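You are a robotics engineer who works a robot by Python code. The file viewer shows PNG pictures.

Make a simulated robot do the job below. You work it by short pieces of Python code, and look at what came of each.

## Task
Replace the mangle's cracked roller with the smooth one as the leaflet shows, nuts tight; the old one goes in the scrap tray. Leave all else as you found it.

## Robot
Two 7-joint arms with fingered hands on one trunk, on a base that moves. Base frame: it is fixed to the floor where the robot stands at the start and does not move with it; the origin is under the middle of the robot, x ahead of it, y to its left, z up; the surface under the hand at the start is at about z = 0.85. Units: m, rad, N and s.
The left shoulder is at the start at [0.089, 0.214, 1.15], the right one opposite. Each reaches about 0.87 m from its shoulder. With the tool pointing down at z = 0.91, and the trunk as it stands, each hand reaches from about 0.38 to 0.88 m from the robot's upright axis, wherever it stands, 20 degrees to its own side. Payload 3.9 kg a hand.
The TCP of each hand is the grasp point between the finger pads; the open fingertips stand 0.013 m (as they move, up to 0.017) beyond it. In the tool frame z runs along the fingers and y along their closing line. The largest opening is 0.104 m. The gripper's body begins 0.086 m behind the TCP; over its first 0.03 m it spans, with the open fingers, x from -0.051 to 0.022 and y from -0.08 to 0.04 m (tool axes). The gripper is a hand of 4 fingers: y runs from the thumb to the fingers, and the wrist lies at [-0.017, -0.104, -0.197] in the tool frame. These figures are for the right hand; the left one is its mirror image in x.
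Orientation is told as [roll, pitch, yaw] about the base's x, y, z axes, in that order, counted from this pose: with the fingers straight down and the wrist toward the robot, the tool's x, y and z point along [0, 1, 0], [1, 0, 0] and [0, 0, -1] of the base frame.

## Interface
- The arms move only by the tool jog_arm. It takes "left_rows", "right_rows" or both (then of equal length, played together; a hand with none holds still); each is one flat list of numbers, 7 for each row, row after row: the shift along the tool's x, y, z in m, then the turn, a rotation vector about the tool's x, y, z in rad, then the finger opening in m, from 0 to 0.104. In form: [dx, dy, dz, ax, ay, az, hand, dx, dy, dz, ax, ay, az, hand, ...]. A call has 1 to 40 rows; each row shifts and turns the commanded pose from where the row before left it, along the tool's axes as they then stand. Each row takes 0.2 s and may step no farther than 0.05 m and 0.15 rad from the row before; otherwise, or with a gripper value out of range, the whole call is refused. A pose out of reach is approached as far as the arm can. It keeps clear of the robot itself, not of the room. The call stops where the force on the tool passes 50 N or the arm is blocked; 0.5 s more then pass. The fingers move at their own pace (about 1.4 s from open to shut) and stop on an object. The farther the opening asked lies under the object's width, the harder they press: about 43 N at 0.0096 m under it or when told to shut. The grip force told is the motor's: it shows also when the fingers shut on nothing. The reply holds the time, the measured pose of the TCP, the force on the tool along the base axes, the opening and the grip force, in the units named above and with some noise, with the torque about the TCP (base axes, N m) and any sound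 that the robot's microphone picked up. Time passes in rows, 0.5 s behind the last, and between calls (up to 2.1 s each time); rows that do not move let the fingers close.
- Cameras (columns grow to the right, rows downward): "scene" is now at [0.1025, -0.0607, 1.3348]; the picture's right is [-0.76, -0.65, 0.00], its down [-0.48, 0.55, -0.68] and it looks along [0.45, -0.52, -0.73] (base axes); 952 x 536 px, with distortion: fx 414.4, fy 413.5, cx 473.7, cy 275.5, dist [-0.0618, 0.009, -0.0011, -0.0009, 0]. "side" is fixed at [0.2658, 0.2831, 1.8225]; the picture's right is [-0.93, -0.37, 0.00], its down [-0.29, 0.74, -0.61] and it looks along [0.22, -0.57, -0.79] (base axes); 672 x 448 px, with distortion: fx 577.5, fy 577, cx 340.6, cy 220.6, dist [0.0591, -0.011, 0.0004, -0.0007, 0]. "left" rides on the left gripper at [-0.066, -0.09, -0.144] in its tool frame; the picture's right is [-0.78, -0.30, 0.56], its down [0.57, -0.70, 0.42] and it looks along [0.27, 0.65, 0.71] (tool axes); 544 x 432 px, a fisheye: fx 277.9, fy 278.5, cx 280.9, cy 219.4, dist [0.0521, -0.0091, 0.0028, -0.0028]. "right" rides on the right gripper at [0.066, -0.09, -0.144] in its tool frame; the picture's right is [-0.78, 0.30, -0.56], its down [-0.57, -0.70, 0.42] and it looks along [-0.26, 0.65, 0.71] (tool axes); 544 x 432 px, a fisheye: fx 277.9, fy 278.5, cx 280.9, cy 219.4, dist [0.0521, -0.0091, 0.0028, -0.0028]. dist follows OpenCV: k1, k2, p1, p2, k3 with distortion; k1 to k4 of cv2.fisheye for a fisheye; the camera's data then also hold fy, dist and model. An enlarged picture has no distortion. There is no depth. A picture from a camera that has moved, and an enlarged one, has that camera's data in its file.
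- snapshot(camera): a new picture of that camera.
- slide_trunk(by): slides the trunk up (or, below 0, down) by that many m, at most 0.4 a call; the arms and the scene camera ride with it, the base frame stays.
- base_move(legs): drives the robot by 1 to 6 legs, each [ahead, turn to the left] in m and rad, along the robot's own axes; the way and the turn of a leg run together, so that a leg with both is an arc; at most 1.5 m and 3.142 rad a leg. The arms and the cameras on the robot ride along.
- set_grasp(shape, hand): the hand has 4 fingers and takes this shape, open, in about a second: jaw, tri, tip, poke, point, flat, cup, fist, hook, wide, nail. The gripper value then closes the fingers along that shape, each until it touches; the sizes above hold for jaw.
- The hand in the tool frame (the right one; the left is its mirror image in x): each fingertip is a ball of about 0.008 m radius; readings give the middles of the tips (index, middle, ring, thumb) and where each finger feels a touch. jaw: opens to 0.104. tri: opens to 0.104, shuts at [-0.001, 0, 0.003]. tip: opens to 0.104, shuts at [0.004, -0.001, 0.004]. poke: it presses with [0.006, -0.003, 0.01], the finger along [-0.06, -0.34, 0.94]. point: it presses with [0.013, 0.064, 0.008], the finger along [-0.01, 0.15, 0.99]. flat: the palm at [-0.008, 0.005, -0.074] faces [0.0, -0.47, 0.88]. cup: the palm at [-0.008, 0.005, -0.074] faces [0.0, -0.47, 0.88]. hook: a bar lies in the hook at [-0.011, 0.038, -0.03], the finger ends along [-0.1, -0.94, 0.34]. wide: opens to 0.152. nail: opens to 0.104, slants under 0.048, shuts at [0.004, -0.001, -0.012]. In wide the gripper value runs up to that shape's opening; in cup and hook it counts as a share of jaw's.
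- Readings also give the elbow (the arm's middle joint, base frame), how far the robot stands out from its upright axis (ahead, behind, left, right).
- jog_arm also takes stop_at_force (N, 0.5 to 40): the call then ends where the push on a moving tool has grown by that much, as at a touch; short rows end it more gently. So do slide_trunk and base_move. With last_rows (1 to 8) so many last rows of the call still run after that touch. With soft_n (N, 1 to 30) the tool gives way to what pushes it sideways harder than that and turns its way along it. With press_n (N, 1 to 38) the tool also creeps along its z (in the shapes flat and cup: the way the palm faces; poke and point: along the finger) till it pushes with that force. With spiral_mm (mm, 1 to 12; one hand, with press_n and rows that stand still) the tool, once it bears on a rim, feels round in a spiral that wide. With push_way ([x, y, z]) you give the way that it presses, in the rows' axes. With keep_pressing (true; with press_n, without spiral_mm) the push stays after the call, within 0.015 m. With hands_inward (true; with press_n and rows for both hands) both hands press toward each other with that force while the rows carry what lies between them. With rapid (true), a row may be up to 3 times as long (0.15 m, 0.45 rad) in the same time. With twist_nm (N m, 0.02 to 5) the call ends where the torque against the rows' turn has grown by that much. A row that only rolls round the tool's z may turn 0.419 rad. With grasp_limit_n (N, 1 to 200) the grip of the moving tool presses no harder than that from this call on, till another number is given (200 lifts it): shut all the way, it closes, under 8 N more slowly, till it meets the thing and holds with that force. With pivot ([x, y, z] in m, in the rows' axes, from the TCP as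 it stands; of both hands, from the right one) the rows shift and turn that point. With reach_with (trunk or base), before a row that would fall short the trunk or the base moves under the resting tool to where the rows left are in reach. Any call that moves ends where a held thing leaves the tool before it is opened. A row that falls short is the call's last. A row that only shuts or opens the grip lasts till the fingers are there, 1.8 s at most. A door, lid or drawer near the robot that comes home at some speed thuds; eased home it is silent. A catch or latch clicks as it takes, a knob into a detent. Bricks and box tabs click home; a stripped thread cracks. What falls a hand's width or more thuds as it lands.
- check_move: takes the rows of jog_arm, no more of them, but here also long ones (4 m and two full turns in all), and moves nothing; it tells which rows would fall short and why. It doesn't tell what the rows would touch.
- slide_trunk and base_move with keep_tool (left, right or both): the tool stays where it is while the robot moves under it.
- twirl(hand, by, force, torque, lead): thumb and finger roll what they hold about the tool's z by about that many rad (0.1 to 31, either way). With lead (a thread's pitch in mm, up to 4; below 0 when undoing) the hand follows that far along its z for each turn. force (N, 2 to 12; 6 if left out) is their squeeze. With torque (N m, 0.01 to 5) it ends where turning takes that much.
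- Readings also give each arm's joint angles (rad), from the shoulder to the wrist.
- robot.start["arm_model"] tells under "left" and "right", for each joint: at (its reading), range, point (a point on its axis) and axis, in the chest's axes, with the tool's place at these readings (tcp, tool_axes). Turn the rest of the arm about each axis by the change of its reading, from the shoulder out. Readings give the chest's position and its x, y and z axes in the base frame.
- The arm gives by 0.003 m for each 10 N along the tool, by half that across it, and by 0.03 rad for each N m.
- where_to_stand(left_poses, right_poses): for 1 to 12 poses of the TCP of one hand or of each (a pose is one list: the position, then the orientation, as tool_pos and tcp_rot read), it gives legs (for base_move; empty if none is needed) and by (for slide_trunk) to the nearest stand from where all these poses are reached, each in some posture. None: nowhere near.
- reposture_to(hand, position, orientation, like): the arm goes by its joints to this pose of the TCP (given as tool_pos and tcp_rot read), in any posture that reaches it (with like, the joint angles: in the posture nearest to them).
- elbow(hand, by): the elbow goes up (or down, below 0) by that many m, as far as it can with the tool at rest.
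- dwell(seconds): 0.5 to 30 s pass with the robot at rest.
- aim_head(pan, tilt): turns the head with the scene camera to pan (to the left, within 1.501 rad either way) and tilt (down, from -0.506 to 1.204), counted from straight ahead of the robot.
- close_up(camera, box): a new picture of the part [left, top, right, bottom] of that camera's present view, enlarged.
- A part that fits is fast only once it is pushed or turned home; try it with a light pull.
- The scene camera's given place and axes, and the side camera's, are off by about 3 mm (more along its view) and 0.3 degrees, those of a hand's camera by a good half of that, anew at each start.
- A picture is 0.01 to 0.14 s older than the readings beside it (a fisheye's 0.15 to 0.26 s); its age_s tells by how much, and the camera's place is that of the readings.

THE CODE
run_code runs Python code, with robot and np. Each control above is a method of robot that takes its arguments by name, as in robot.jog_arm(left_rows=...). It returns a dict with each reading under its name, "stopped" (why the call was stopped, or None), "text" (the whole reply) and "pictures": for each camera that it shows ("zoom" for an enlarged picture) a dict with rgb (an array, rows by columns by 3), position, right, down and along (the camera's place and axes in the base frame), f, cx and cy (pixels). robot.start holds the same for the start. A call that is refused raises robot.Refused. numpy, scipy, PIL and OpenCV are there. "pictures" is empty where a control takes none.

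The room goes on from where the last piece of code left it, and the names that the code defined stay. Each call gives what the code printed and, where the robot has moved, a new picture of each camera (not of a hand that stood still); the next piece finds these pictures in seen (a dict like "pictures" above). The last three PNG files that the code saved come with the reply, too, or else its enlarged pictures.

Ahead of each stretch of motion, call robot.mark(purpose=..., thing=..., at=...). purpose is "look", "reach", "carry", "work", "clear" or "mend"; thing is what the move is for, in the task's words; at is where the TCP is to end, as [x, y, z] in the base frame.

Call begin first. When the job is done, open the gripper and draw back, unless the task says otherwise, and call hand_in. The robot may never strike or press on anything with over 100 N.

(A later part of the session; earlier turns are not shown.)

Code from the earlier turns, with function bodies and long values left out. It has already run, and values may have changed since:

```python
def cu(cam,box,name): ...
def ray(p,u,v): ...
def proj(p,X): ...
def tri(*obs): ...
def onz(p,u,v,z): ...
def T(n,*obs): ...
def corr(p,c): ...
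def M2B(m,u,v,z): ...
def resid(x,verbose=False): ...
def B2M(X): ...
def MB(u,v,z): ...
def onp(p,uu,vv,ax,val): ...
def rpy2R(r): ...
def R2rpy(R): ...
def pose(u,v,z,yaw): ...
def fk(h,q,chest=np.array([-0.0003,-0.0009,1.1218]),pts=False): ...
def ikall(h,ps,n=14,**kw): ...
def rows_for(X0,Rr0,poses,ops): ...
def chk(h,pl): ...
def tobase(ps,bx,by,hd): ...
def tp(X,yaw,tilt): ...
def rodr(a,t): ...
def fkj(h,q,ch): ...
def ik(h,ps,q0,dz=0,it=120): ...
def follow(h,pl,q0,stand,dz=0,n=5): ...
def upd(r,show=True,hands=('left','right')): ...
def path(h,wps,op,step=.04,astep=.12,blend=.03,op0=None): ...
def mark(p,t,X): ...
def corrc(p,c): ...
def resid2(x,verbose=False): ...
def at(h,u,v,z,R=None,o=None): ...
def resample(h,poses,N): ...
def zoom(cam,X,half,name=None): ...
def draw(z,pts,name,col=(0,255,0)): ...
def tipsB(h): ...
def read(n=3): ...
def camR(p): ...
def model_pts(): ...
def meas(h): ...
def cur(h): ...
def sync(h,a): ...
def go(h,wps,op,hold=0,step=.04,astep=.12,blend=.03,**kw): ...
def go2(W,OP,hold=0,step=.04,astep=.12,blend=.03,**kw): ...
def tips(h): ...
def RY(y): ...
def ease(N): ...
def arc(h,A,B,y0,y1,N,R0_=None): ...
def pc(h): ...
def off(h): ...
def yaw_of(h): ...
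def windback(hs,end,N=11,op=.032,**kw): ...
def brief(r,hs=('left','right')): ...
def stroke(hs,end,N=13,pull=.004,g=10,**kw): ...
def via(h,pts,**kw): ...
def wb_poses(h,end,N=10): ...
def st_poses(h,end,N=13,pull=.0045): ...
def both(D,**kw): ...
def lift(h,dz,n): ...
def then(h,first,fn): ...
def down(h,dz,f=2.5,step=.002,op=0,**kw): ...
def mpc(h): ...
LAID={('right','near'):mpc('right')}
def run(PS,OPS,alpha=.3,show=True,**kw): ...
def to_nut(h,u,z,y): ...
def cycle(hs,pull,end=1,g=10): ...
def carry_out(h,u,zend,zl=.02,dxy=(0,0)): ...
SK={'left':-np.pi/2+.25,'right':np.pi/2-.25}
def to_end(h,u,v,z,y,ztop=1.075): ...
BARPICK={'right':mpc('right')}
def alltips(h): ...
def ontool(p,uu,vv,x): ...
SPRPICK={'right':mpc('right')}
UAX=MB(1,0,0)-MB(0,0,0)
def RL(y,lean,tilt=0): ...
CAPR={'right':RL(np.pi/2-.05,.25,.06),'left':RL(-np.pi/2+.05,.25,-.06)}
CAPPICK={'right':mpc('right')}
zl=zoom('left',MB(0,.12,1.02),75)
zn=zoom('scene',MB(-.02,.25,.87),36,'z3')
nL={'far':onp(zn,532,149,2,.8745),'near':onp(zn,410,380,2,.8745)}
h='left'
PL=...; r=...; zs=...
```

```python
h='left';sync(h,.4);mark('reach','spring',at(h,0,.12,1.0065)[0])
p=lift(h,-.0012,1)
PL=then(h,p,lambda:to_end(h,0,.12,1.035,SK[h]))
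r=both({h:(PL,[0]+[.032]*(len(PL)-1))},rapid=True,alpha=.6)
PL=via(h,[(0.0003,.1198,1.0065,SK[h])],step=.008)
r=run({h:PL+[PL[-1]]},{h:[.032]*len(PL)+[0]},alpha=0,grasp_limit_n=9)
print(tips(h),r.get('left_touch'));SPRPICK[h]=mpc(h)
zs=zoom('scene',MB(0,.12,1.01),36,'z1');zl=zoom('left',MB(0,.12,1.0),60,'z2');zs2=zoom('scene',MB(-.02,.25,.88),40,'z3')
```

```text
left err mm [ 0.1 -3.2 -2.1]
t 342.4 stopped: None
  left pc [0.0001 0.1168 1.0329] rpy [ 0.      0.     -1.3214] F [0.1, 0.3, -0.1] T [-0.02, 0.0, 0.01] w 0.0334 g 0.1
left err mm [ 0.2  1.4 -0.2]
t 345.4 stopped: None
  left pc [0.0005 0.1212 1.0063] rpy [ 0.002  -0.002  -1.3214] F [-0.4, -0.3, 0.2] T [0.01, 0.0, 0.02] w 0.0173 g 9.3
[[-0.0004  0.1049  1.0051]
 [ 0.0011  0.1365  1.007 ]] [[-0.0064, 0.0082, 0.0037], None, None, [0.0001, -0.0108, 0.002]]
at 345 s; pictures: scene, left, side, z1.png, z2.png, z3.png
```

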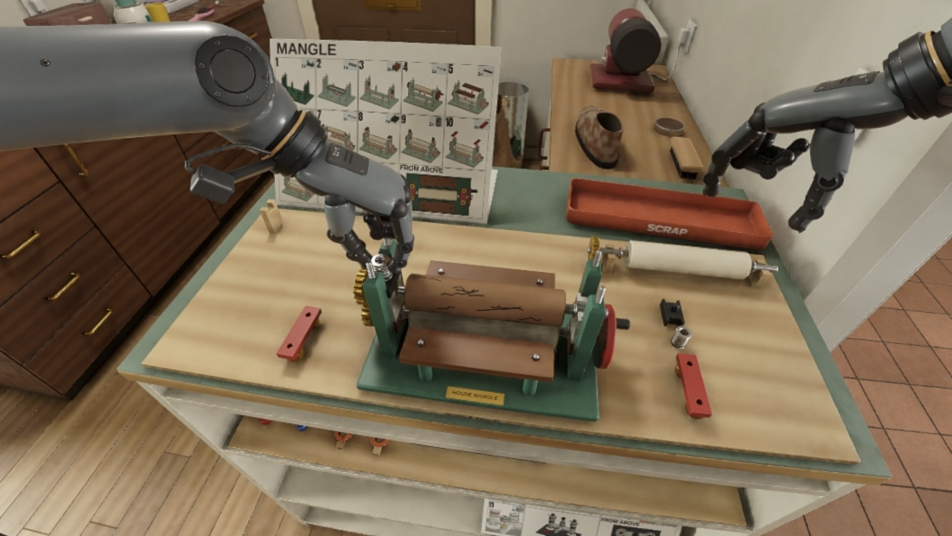

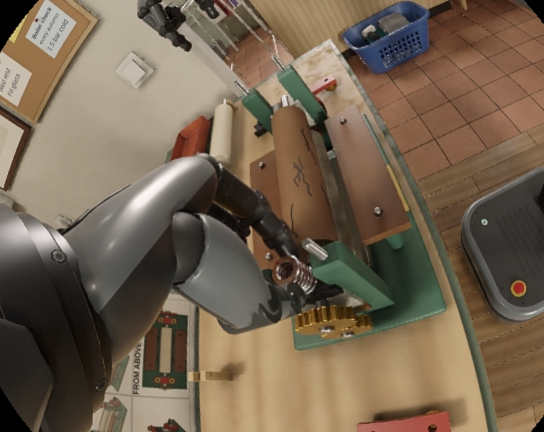

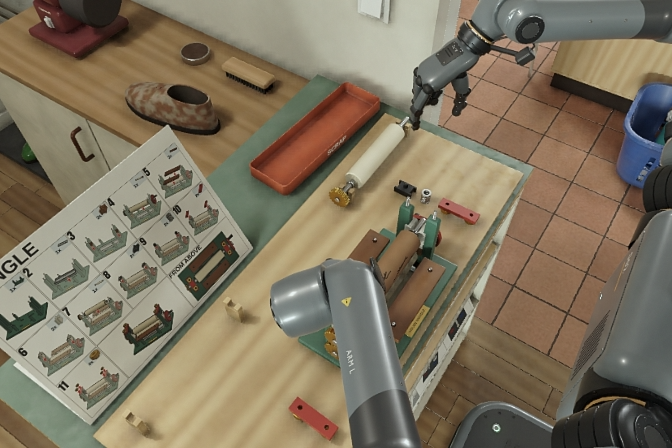

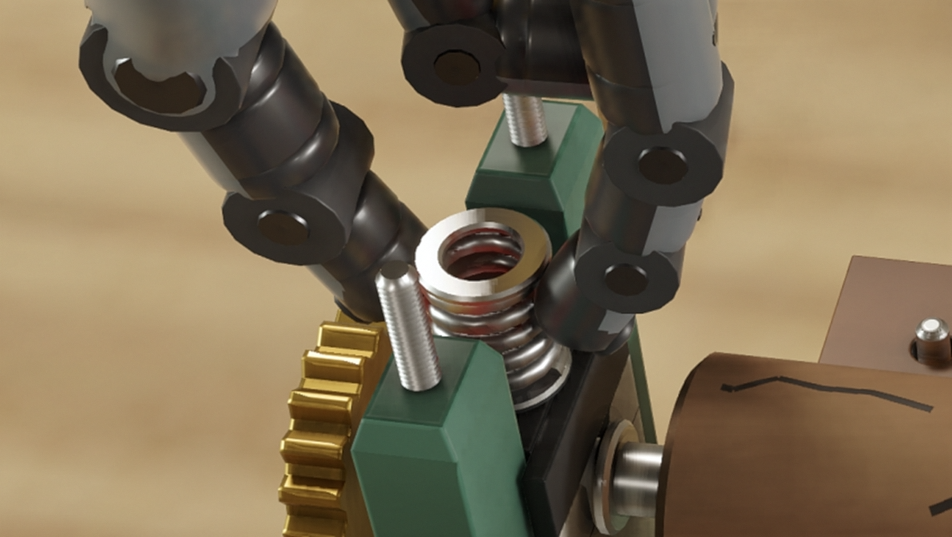

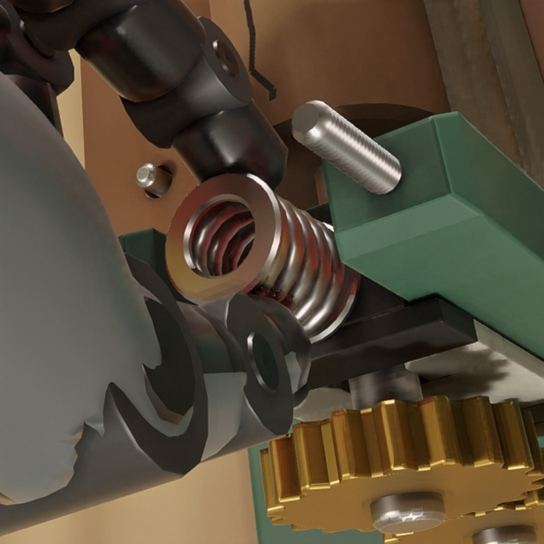

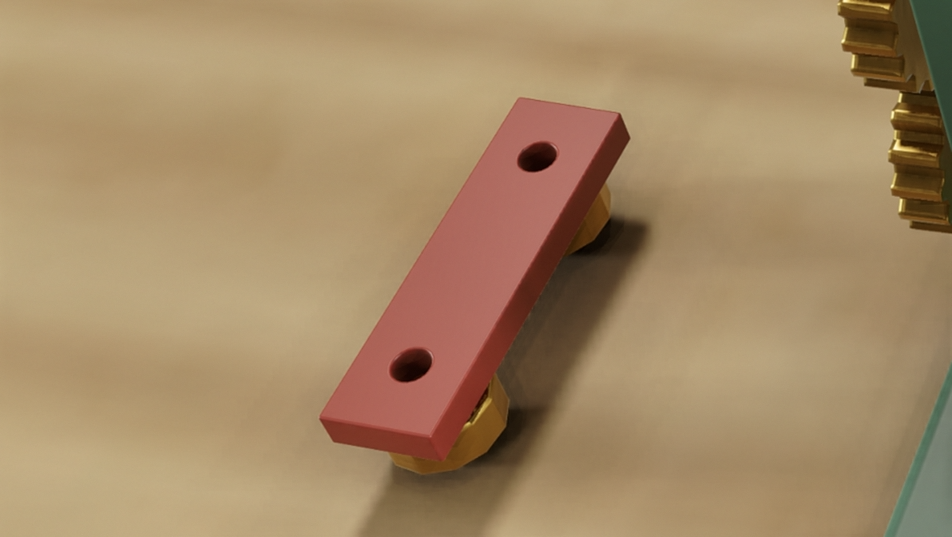

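```python
barL=[onp(zs2,537,157,2,.8829),onp(zs2,410,365,2,.8829)];print(barL)
h='left';mark('carry','spring',at(h,.058,.25,.879)[0])
r=run({h:lift(h,.024,5)},{h:[0]*5},stop_at_force=5,alpha=0)
if not r['stopped'] and r['left_gripper_width']>.012:
    sync(h,.5)
    PL=via(h,[(0,.12,1.075,SK[h]),(.045,.225,1.05,SK[h]),(.058,.25,.96,SK[h]),(.058,.25,.893,SK[h])],step=.032)
    r=both({h:(PL,0)},alpha=.6)
    r=down(h,.024,1.8,step=.0022);LAID[(h,'spring')]=mpc(h)
    zs=zoom('scene',MB(.058,.25,.875),36,'z1');zc=zoom('scene',MB(0,.125,.99),28);draw(zc,[MB(0,.12,.999)],'z2');zl=zoom('left',MB(0,.135,.98),50,'z3')
```

```text
[array([0.0071, 0.2492, 0.8829]), array([-0.0471,  0.2517,  0.8829])]
left err mm [-0.6  1.8  0.7]
t 346.7 stopped: None
  left pc [-0.0003  0.1216  1.0312] rpy [ 0.002  -0.002  -1.3214] F [0.0, 0.6, -0.1] T [0.02, -0.01, -0.03] w 0.0171 g 9.0
left err mm [-2.  -0.1 -3. ]
t 349.5 stopped: None
  left pc [0.0561 0.2499 0.89  ] rpy [ 0.002  -0.002  -1.3214] F [0.2, 0.3, 0.2] T [0.02, -0.01, -0.01] w 0.0178 g 8.9
left err mm [ 1.2 -0.2  0.1]
t 351.6 stopped: stopped in row 8 (left hand): the force on the tool changed by as much as was asked; the commanded pose now lies on the row's line, as far along as the tool got
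  left pc [0.058  0.2497 0.8793] rpy [ 0.002  -0.002  -1.3214] F [-0.2, -0.5, 1.1] T [0.0, 0.0, -0.05] w 0.018 g 9.2
at 352 s; pictures: scene, left, side, z1.png, z2.png, z3.png
```

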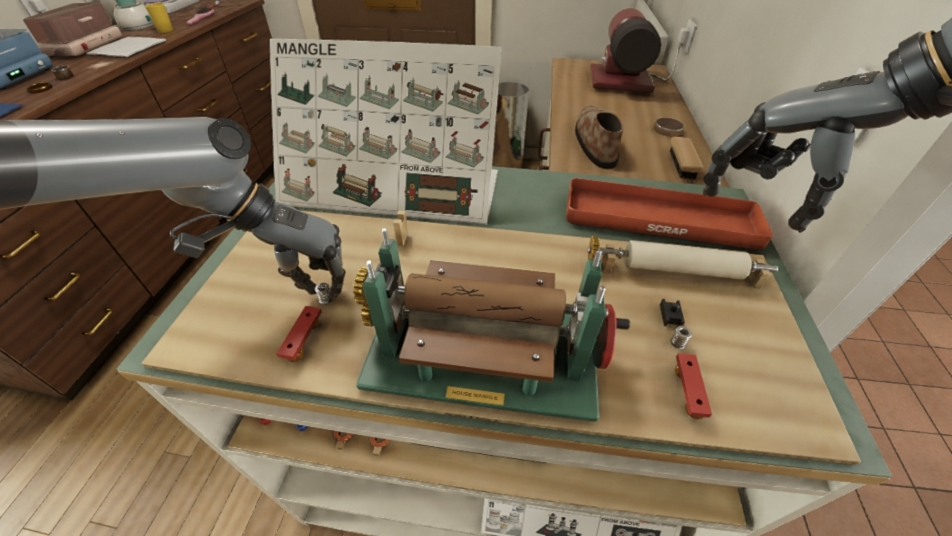

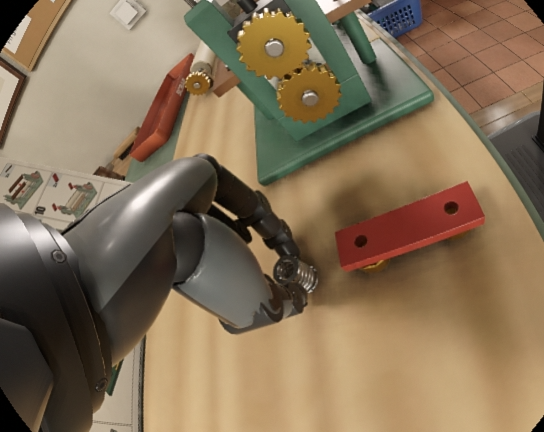

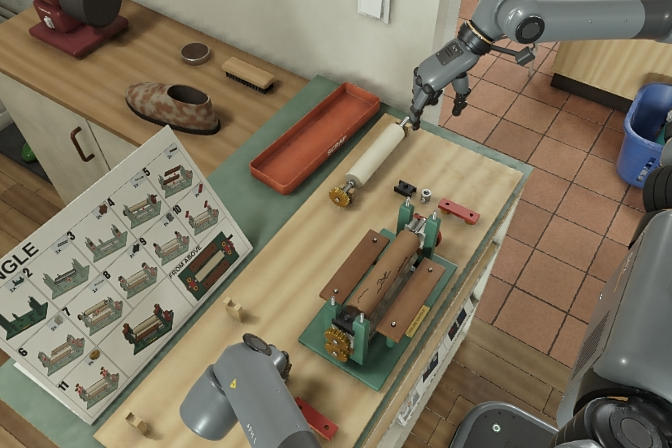

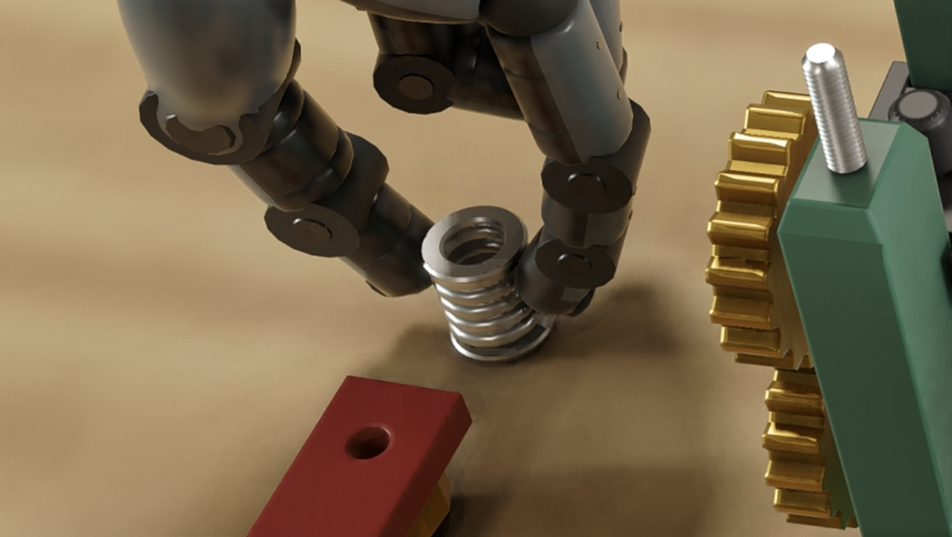

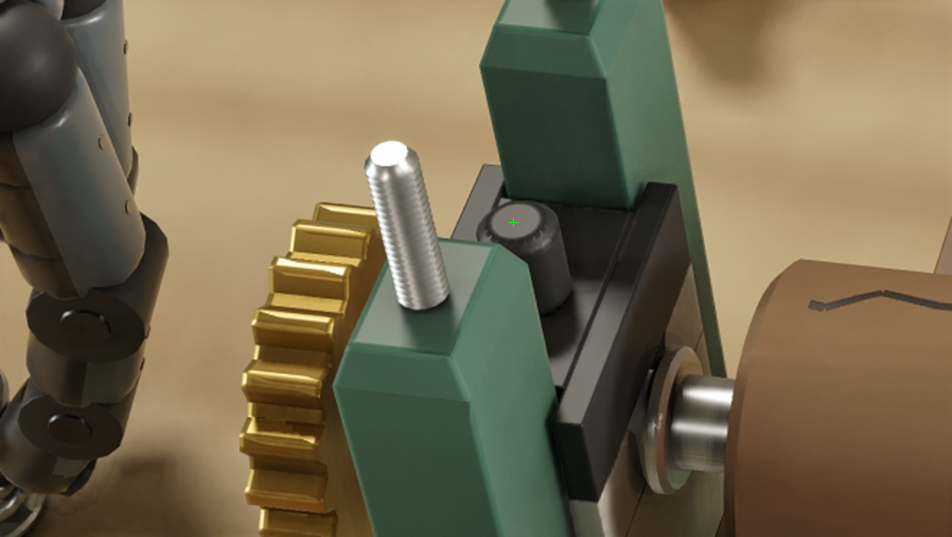

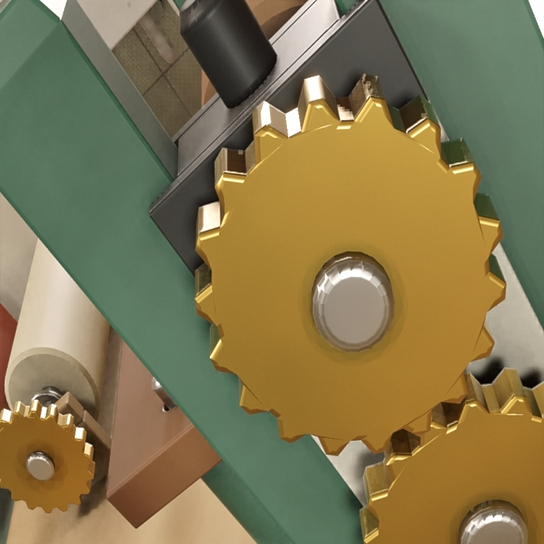

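```python
print('gear inner face', onp(zc,375,207,2,.9915),onp(zc,318,203,2,.9915),onp(zc,368,228,2,.9925),onp(zc,296,221,2,.9925))
h='left';sync(h,.4);mark('reach','bearing cap',at(h,0,.12,.997,R=CAPR[h])[0])
P1=[cur(h)]*2+lift(h,.025,2)
Rm=RL(-np.pi/2+.15,.12,-.03)
PL=then(h,P1,lambda:path(h,[at(h,.04,.23,1.0,R=Rm),at(h,0,.17,1.075,R=CAPR[h]),at(h,0,.12,1.07,R=CAPR[h]),at(h,0,.1195,1.03,R=CAPR[h])],0,step=.04,astep=.14,blend=.025)[0])
PL=then(h,PL,lambda:lift(h,-.012,2))
t=PL+[at(h,0,.12,.995,R=CAPR[h])]
c=robot.check_move(left_rows=rows_for(*cur(h),t,[.03]*len(t)))['text'];print(c)
if c.startswith('every'):
    r=both({h:(PL,[.03]*7+[.0135]*(len(PL)-7))},alpha=.7)
    print([B2M(t) for t in alltips(h)])
    zs=zoom('scene',MB(0,.12,1.01),36);draw(zs,alltips(h),'z1');zs2=zoom('scene',MB(.058,.25,.875),36,'z2')
```

```text
gear inner face [0.0071 0.1412 0.9915] [0.0067 0.1484 0.9915] [0.0025 0.1403 0.9925] [0.0024 0.1495 0.9925]
every row is in reach
left fingertips at the last pose, as now bent (base frame): [[0.408, -0.139, 0.994], [0.415, -0.119, 1.058], [0.432, -0.12, 1.068], [0.42, -0.11, 0.996]]
left err mm [ 2.6 -0.6 -0.6]
t 355.8 stopped: None
  left pc [0.0026 0.1188 1.0174] rpy [ 0.245  -0.07   -1.5174] F [0.0, 0.5, -0.1] T [0.01, -0.02, 0.03] w 0.0123 g 0.0
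[array([0.0001, 0.1021, 1.0165]), array([0.0047, 0.124 , 1.0689]), array([0.021 , 0.1293, 1.0807]), array([0.0055, 0.1319, 1.0168])]
at 356 s; pictures: scene, left, side, z1.png, z2.png
```

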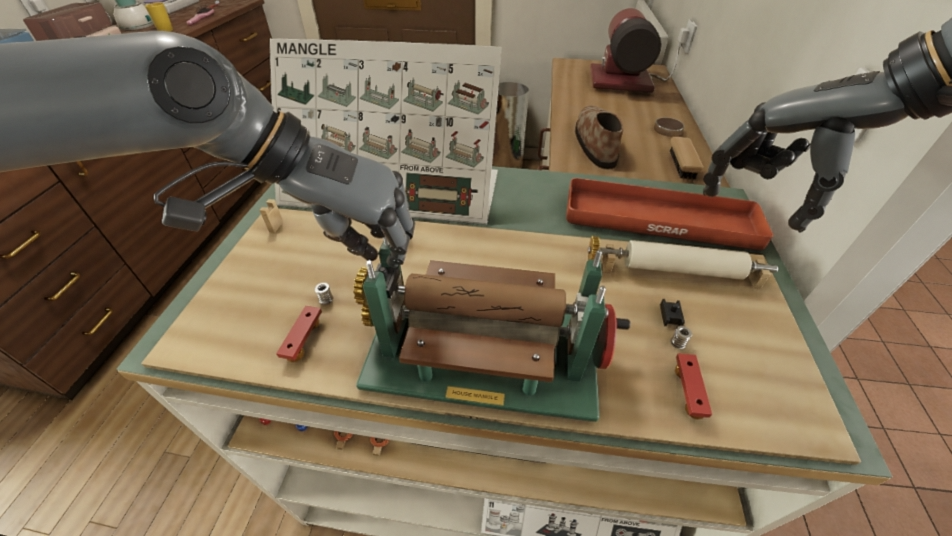

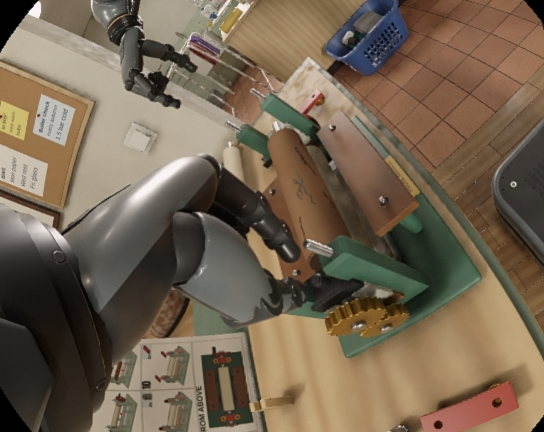

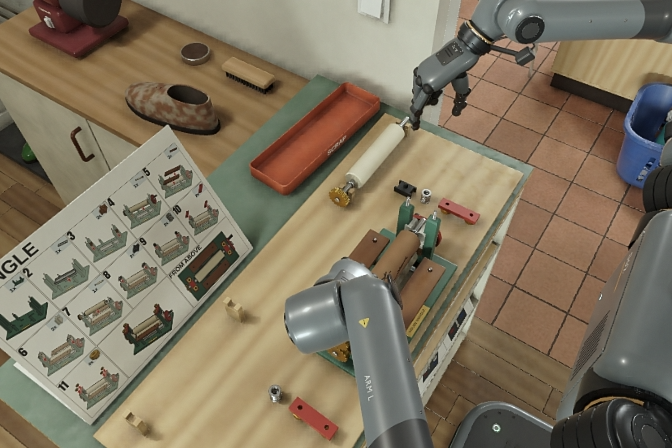

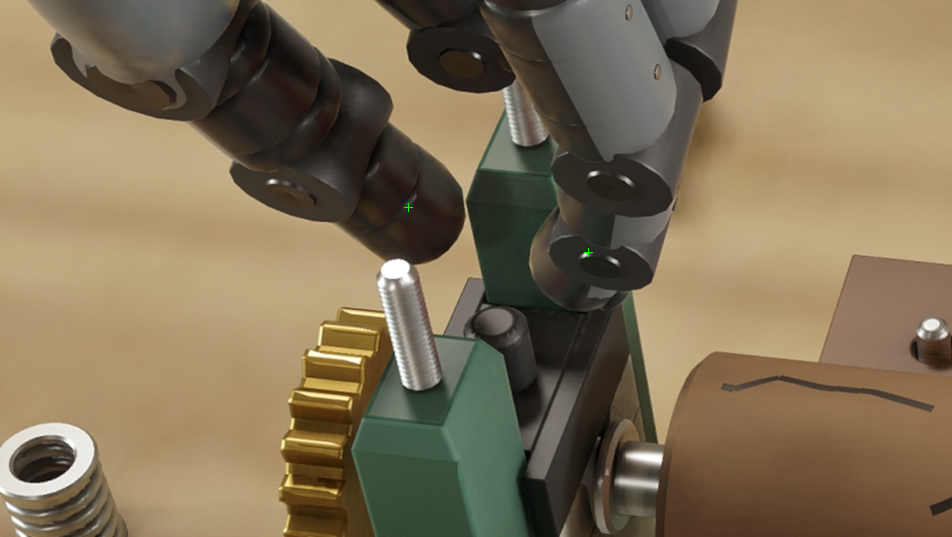

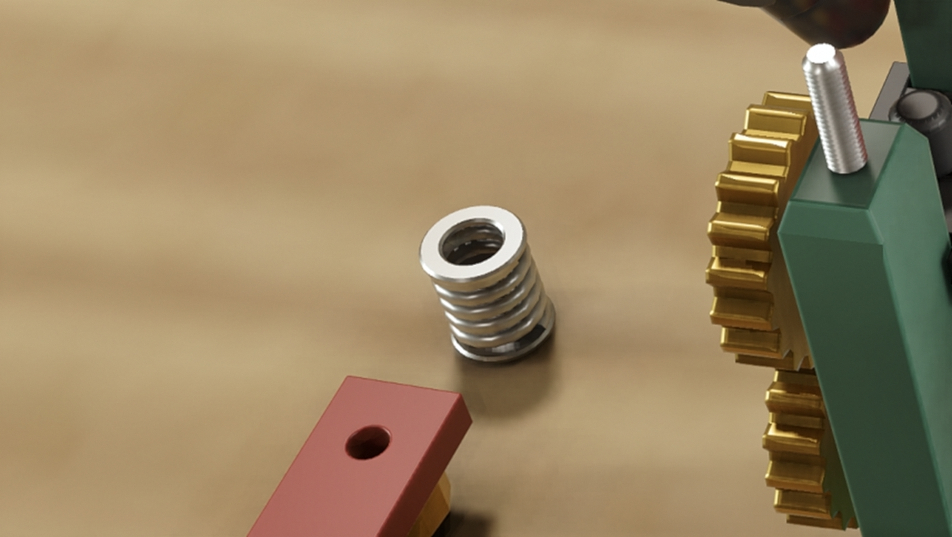

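```python
sprL=onp(zs2,472,242,2,.8845);print(sprL)
h='left';CAPR[h]=RL(-np.pi/2+.07,.24,0.0)
PL=path(h,[at(h,-.0003,.1205,1.008,R=CAPR[h]),at(h,-.0003,.1205,.9963,R=CAPR[h])],0,step=.003,astep=.04,blend=.002)[0]
r=run({h:PL},{h:[.0135]*len(PL)},stop_at_force=2.5,alpha=.3)
print([B2M(t) for t in alltips(h)],r.get('left_touch'))
zs=zoom('scene',MB(0,.12,1.0),30);draw(zs,alltips(h),'z1');zl=zoom('left',MB(0,.125,.995),50,'z2')
```

```text
[0.0579 0.2494 0.8845]
left err mm [-1.2  0.7  0.7]
t 357.9 stopped: None
  left pc [-0.0015  0.1212  0.997 ] rpy [ 0.24   -0.022  -1.5104] F [0.7, 1.5, -0.2] T [0.02, -0.02, -0.01] w 0.0123 g 0.0
[array([-0.0039,  0.1045,  0.9953]), array([0.001 , 0.1239, 1.0486]), array([0.0173, 0.1288, 1.0605]), array([0.0013, 0.1343, 0.9969])] None
at 358 s; pictures: scene, left, side, z1.png, z2.png
```

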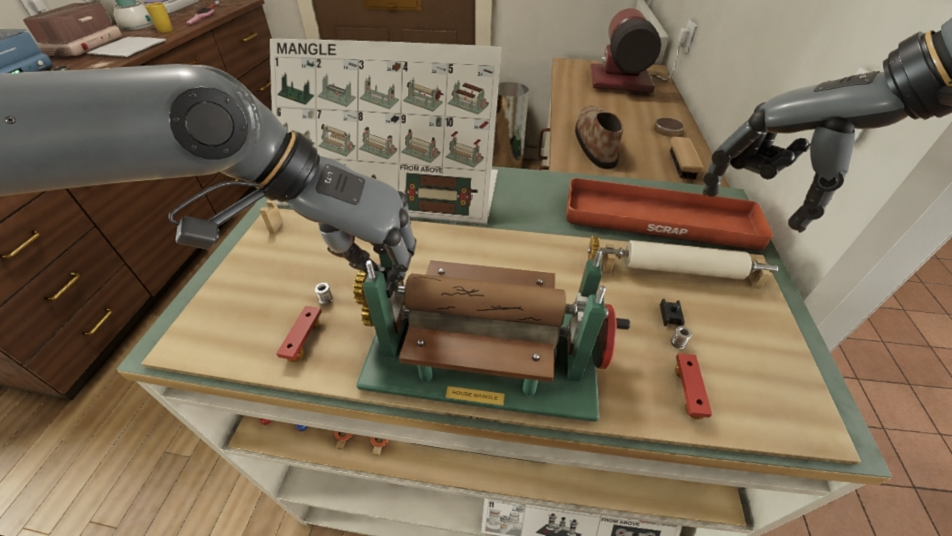

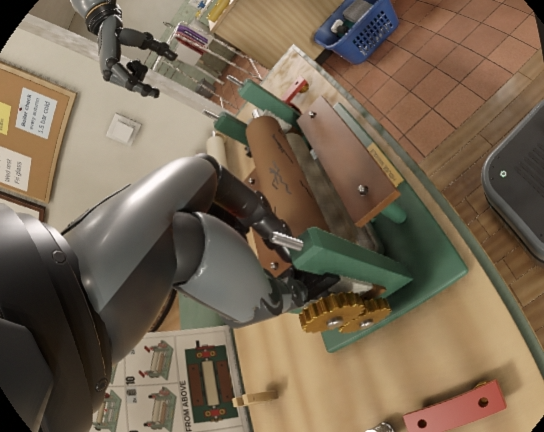

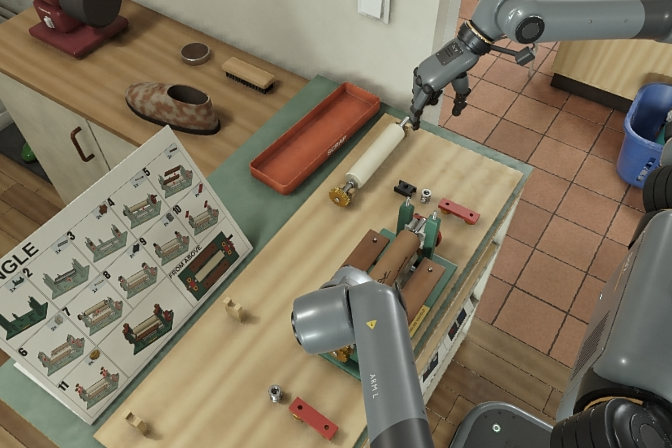

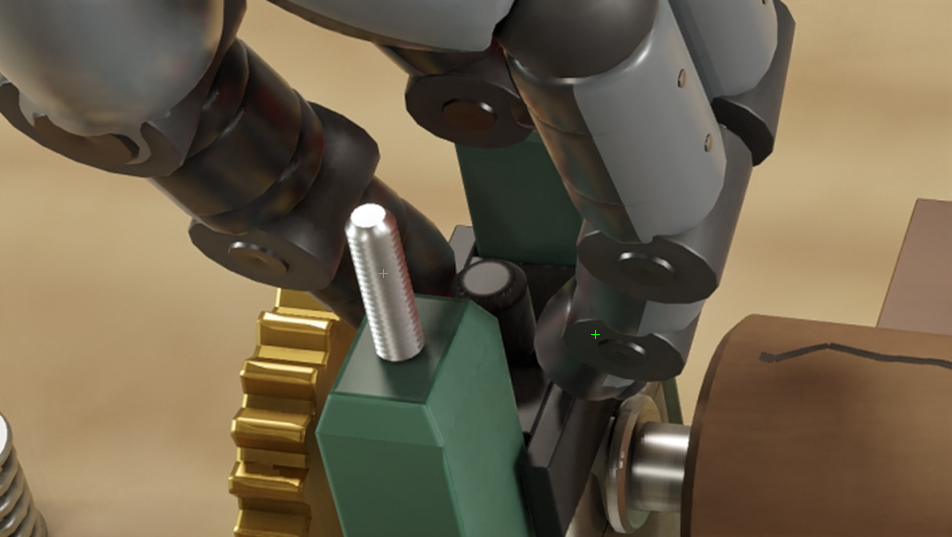

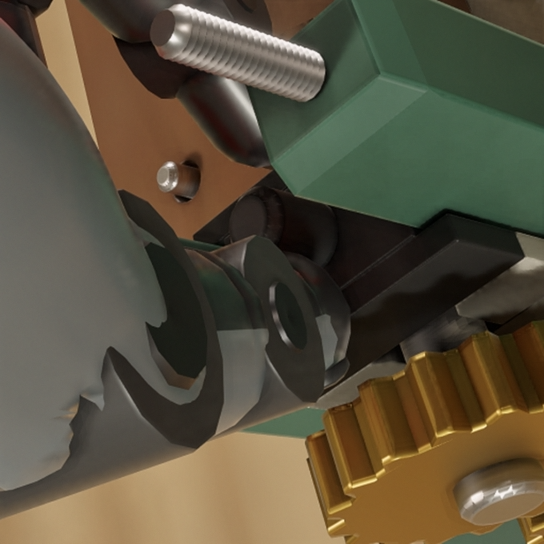

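```python
h='left';X,R=cur(h);p=(X+UAX*.001+[0,0,-.0005],R)
r=run({h:[p,p]},{h:[.0135,0]},grasp_limit_n=9,alpha=0)
print([B2M(t) for t in alltips(h)],r.get('left_touch'));CAPPICK[h]=mpc(h)
mark('carry','bearing cap',at(h,.106,.25,.885,R=R)[0])
if r['left_gripper_width']>.003:
    r=run({h:lift(h,.016,5)},{h:[0]*5},stop_at_force=7,alpha=0)
    print([B2M(t) for t in alltips(h)],r.get('left_touch'))
zs=zoom('scene',MB(0,.12,1.0),30,'z1');zl=zoom('left',MB(0,.125,1.0),50,'z2')
```

```text
left err mm [-1.3  0.2  0.7]
t 358.7 stopped: None
  left pc [-0.0009  0.1209  0.9967] rpy [ 0.238  -0.023  -1.5074] F [-1.6, -0.5, 2.6] T [-0.02, 0.04, 0.0] w 0.0065 g 8.5
[array([-0.0038,  0.1086,  0.9952]), array([0.0016, 0.1237, 1.0483]), array([0.018 , 0.1286, 1.0602]), array([0.0014, 0.1321, 0.9972])] [[-0.0088, 0.0095, 0.0108], None, [0.031, 0.002, -0.029], [-0.0019, -0.0053, 0.0039]]
left err mm [-0.3  0.9  0.6]
t 360.1 stopped: None
  left pc [0.0001 0.1216 1.0126] rpy [ 0.235  -0.018  -1.5064] F [0.2, -0.3, -0.8] T [-0.03, 0.04, -0.01] w 0.0053 g 4.2
[array([-0.0031,  0.1082,  1.0115]), array([0.001 , 0.1235, 1.0724]), array([0.0174, 0.1266, 1.0829]), array([0.0041, 0.1311, 1.0129])] [[-0.0095, 0.0099, 0.0108], None, None, [-0.0015, -0.0051, 0.0047]]
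at 360 s; pictures: scene, left, side, z1.png, z2.png
```

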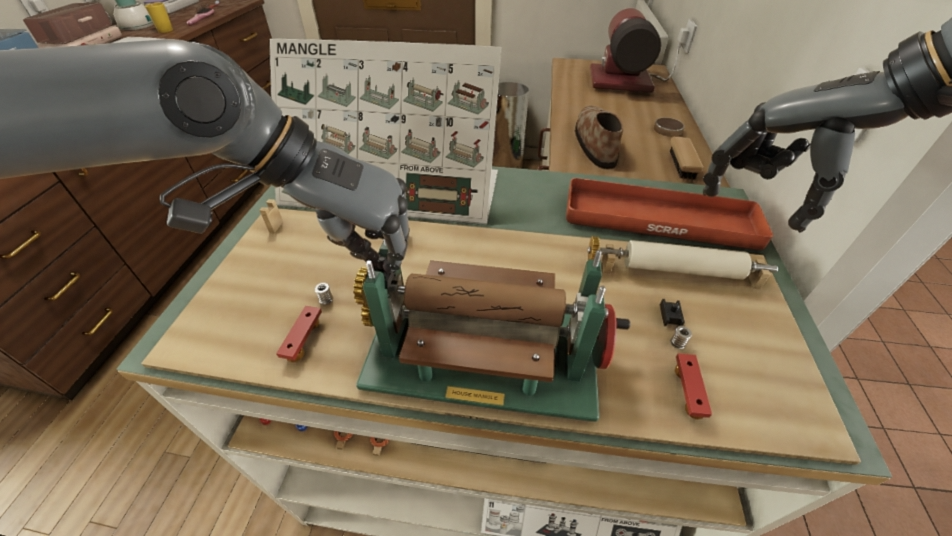

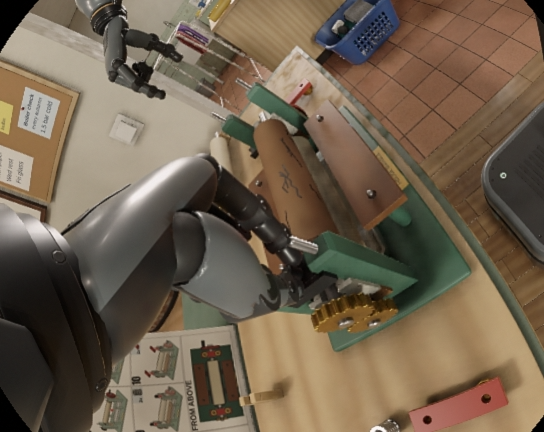

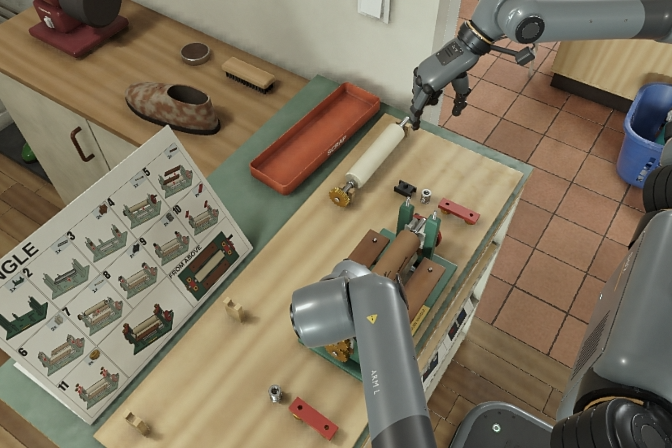

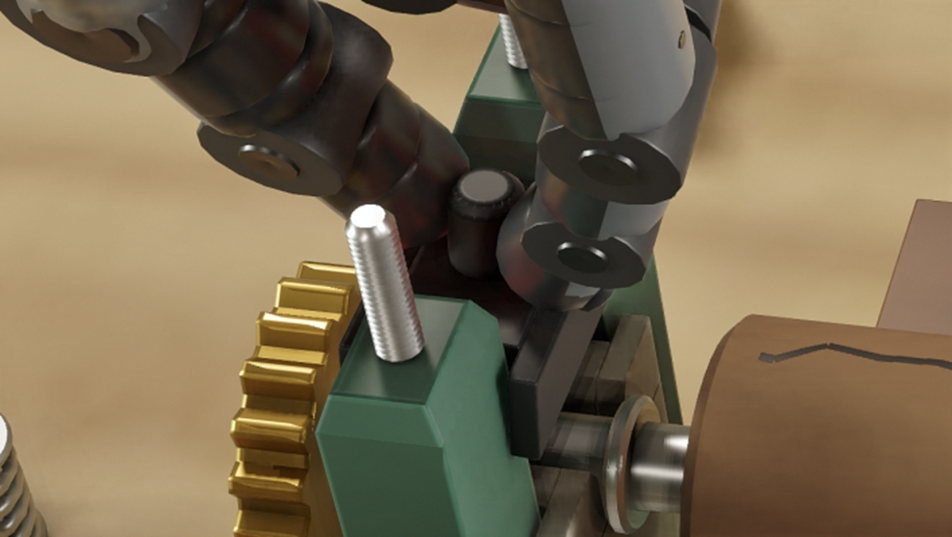

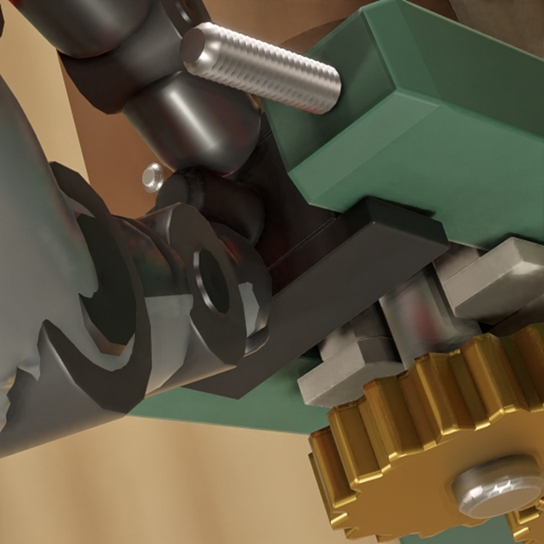

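```python
h='left';X,R=cur(h)
r=run({h:lift(h,.0325,5)},{h:[0]*5},stop_at_force=6,alpha=0)
zl=zoom('left',MB(0,.12,1.035),50,'z1')
if not r['stopped'] and r['left_gripper_width']>.003:
    sync(h,.5)
    PL=path(h,[at(h,0,.122,1.08,R=R),at(h,.085,.225,1.05,R=R),at(h,.108,.25,.96,R=R),at(h,.108,.25,.898,R=R)],0,step=.028)[0]
    r=both({h:(PL,0)},alpha=.6)
    if r['left_gripper_width']>.003:
        r=down(h,.026,2,step=.0024);LAID[(h,'cap')]=mpc(h)
    zs=zoom('scene',MB(.108,.25,.875),30,'z2')
    zg1=zoom('left',MB(0.0,.151,.945),62,'z3')
```

```text
left err mm [-1.9 -0.1  0.3]
t 361.7 stopped: None
  left pc [-0.0016  0.1206  1.0448] rpy [ 0.237  -0.018  -1.5064] F [0.6, 0.2, -0.3] T [0.01, -0.01, 0.0] w 0.0042 g 4.3
left err mm [ 1.7  0.  -1.4]
t 364.8 stopped: None
  left pc [0.1096 0.25   0.8966] rpy [ 0.235  -0.018  -1.5064] F [-0.6, -0.1, 0.8] T [-0.02, 0.01, -0.02] w 0.0033 g 4.0
left err mm [-1.7  1.  -0.1]
t 366.7 stopped: stopped in row 7 (left hand): the force on the tool changed by as much as was asked; the commanded pose now lies on the row's line, as far along as the tool got
  left pc [0.1073 0.251  0.8856] rpy [ 0.235  -0.018  -1.5064] F [1.0, 1.0, -0.3] T [-0.01, 0.01, -0.01] w 0.0035 g 4.1
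at 367 s; pictures: scene, left, side, z1.png, z2.png, z3.png
```

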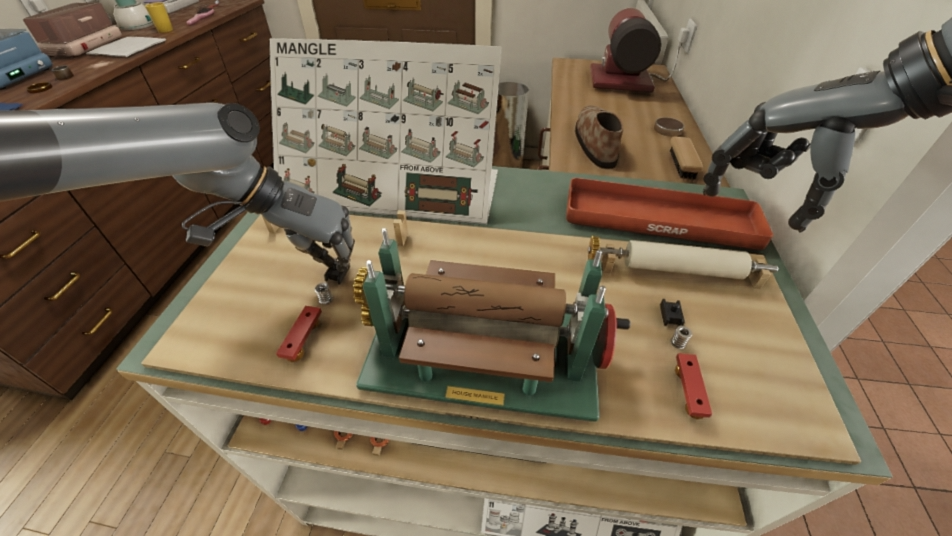

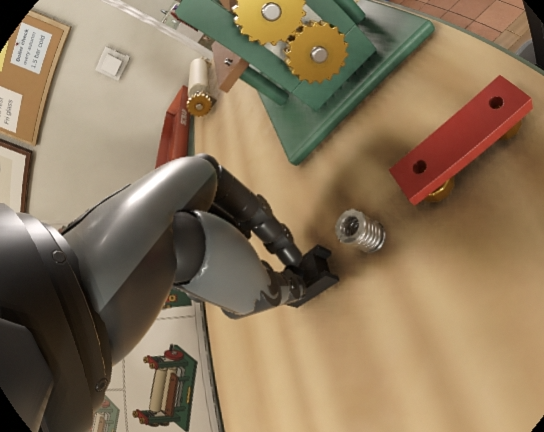

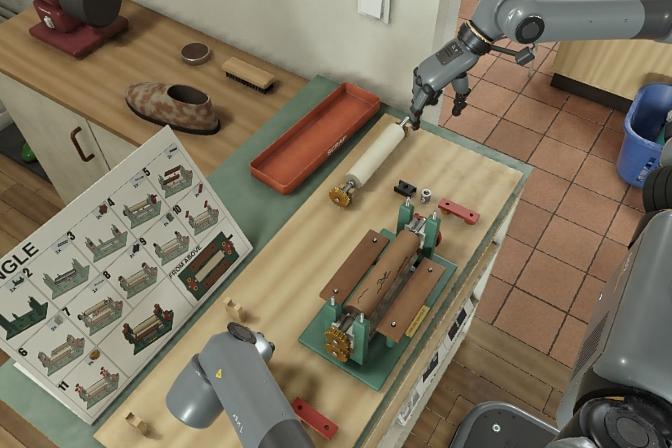

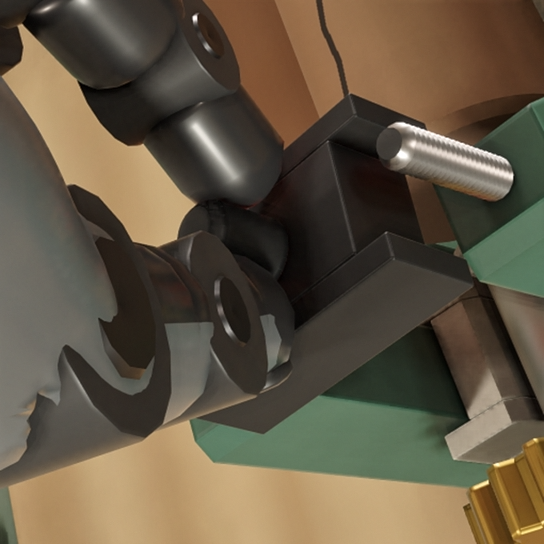

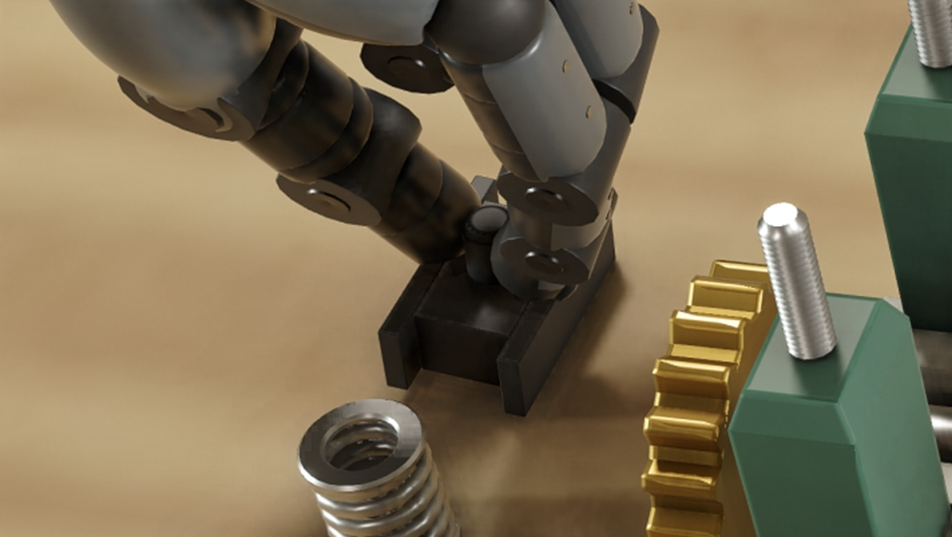

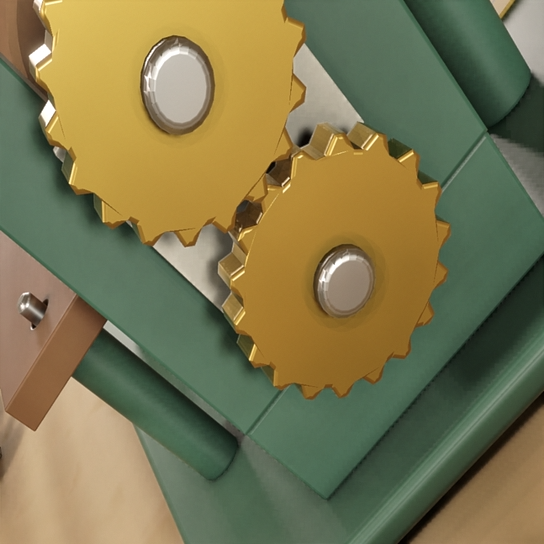

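```python
h='left';X,R=cur(h)
r=run({h:[(X+[0,0,-.001],R),(X+[0,0,-.0012],R)]},{h:[0,.016]},alpha=.3)
zs=zoom('scene',MB(.108,.25,.875),30,'z1')
zt=zoom('scene',MB(.29,-.3,.87),75,'z2')
zt2=zoom('side',MB(.29,-.3,.87),70,'z3')
```

```text
left err mm [ 0.3  0.1 -0.9]
t 368.3 stopped: None
  left pc [0.1087 0.2504 0.8835] rpy [ 0.235  -0.018  -1.5064] F [-1.9, 0.7, 0.5] T [0.0, 0.02, 0.01] w 0.0173 g 0.0
at 368 s; pictures: scene, left, side, z1.png, z2.png, z3.png
```

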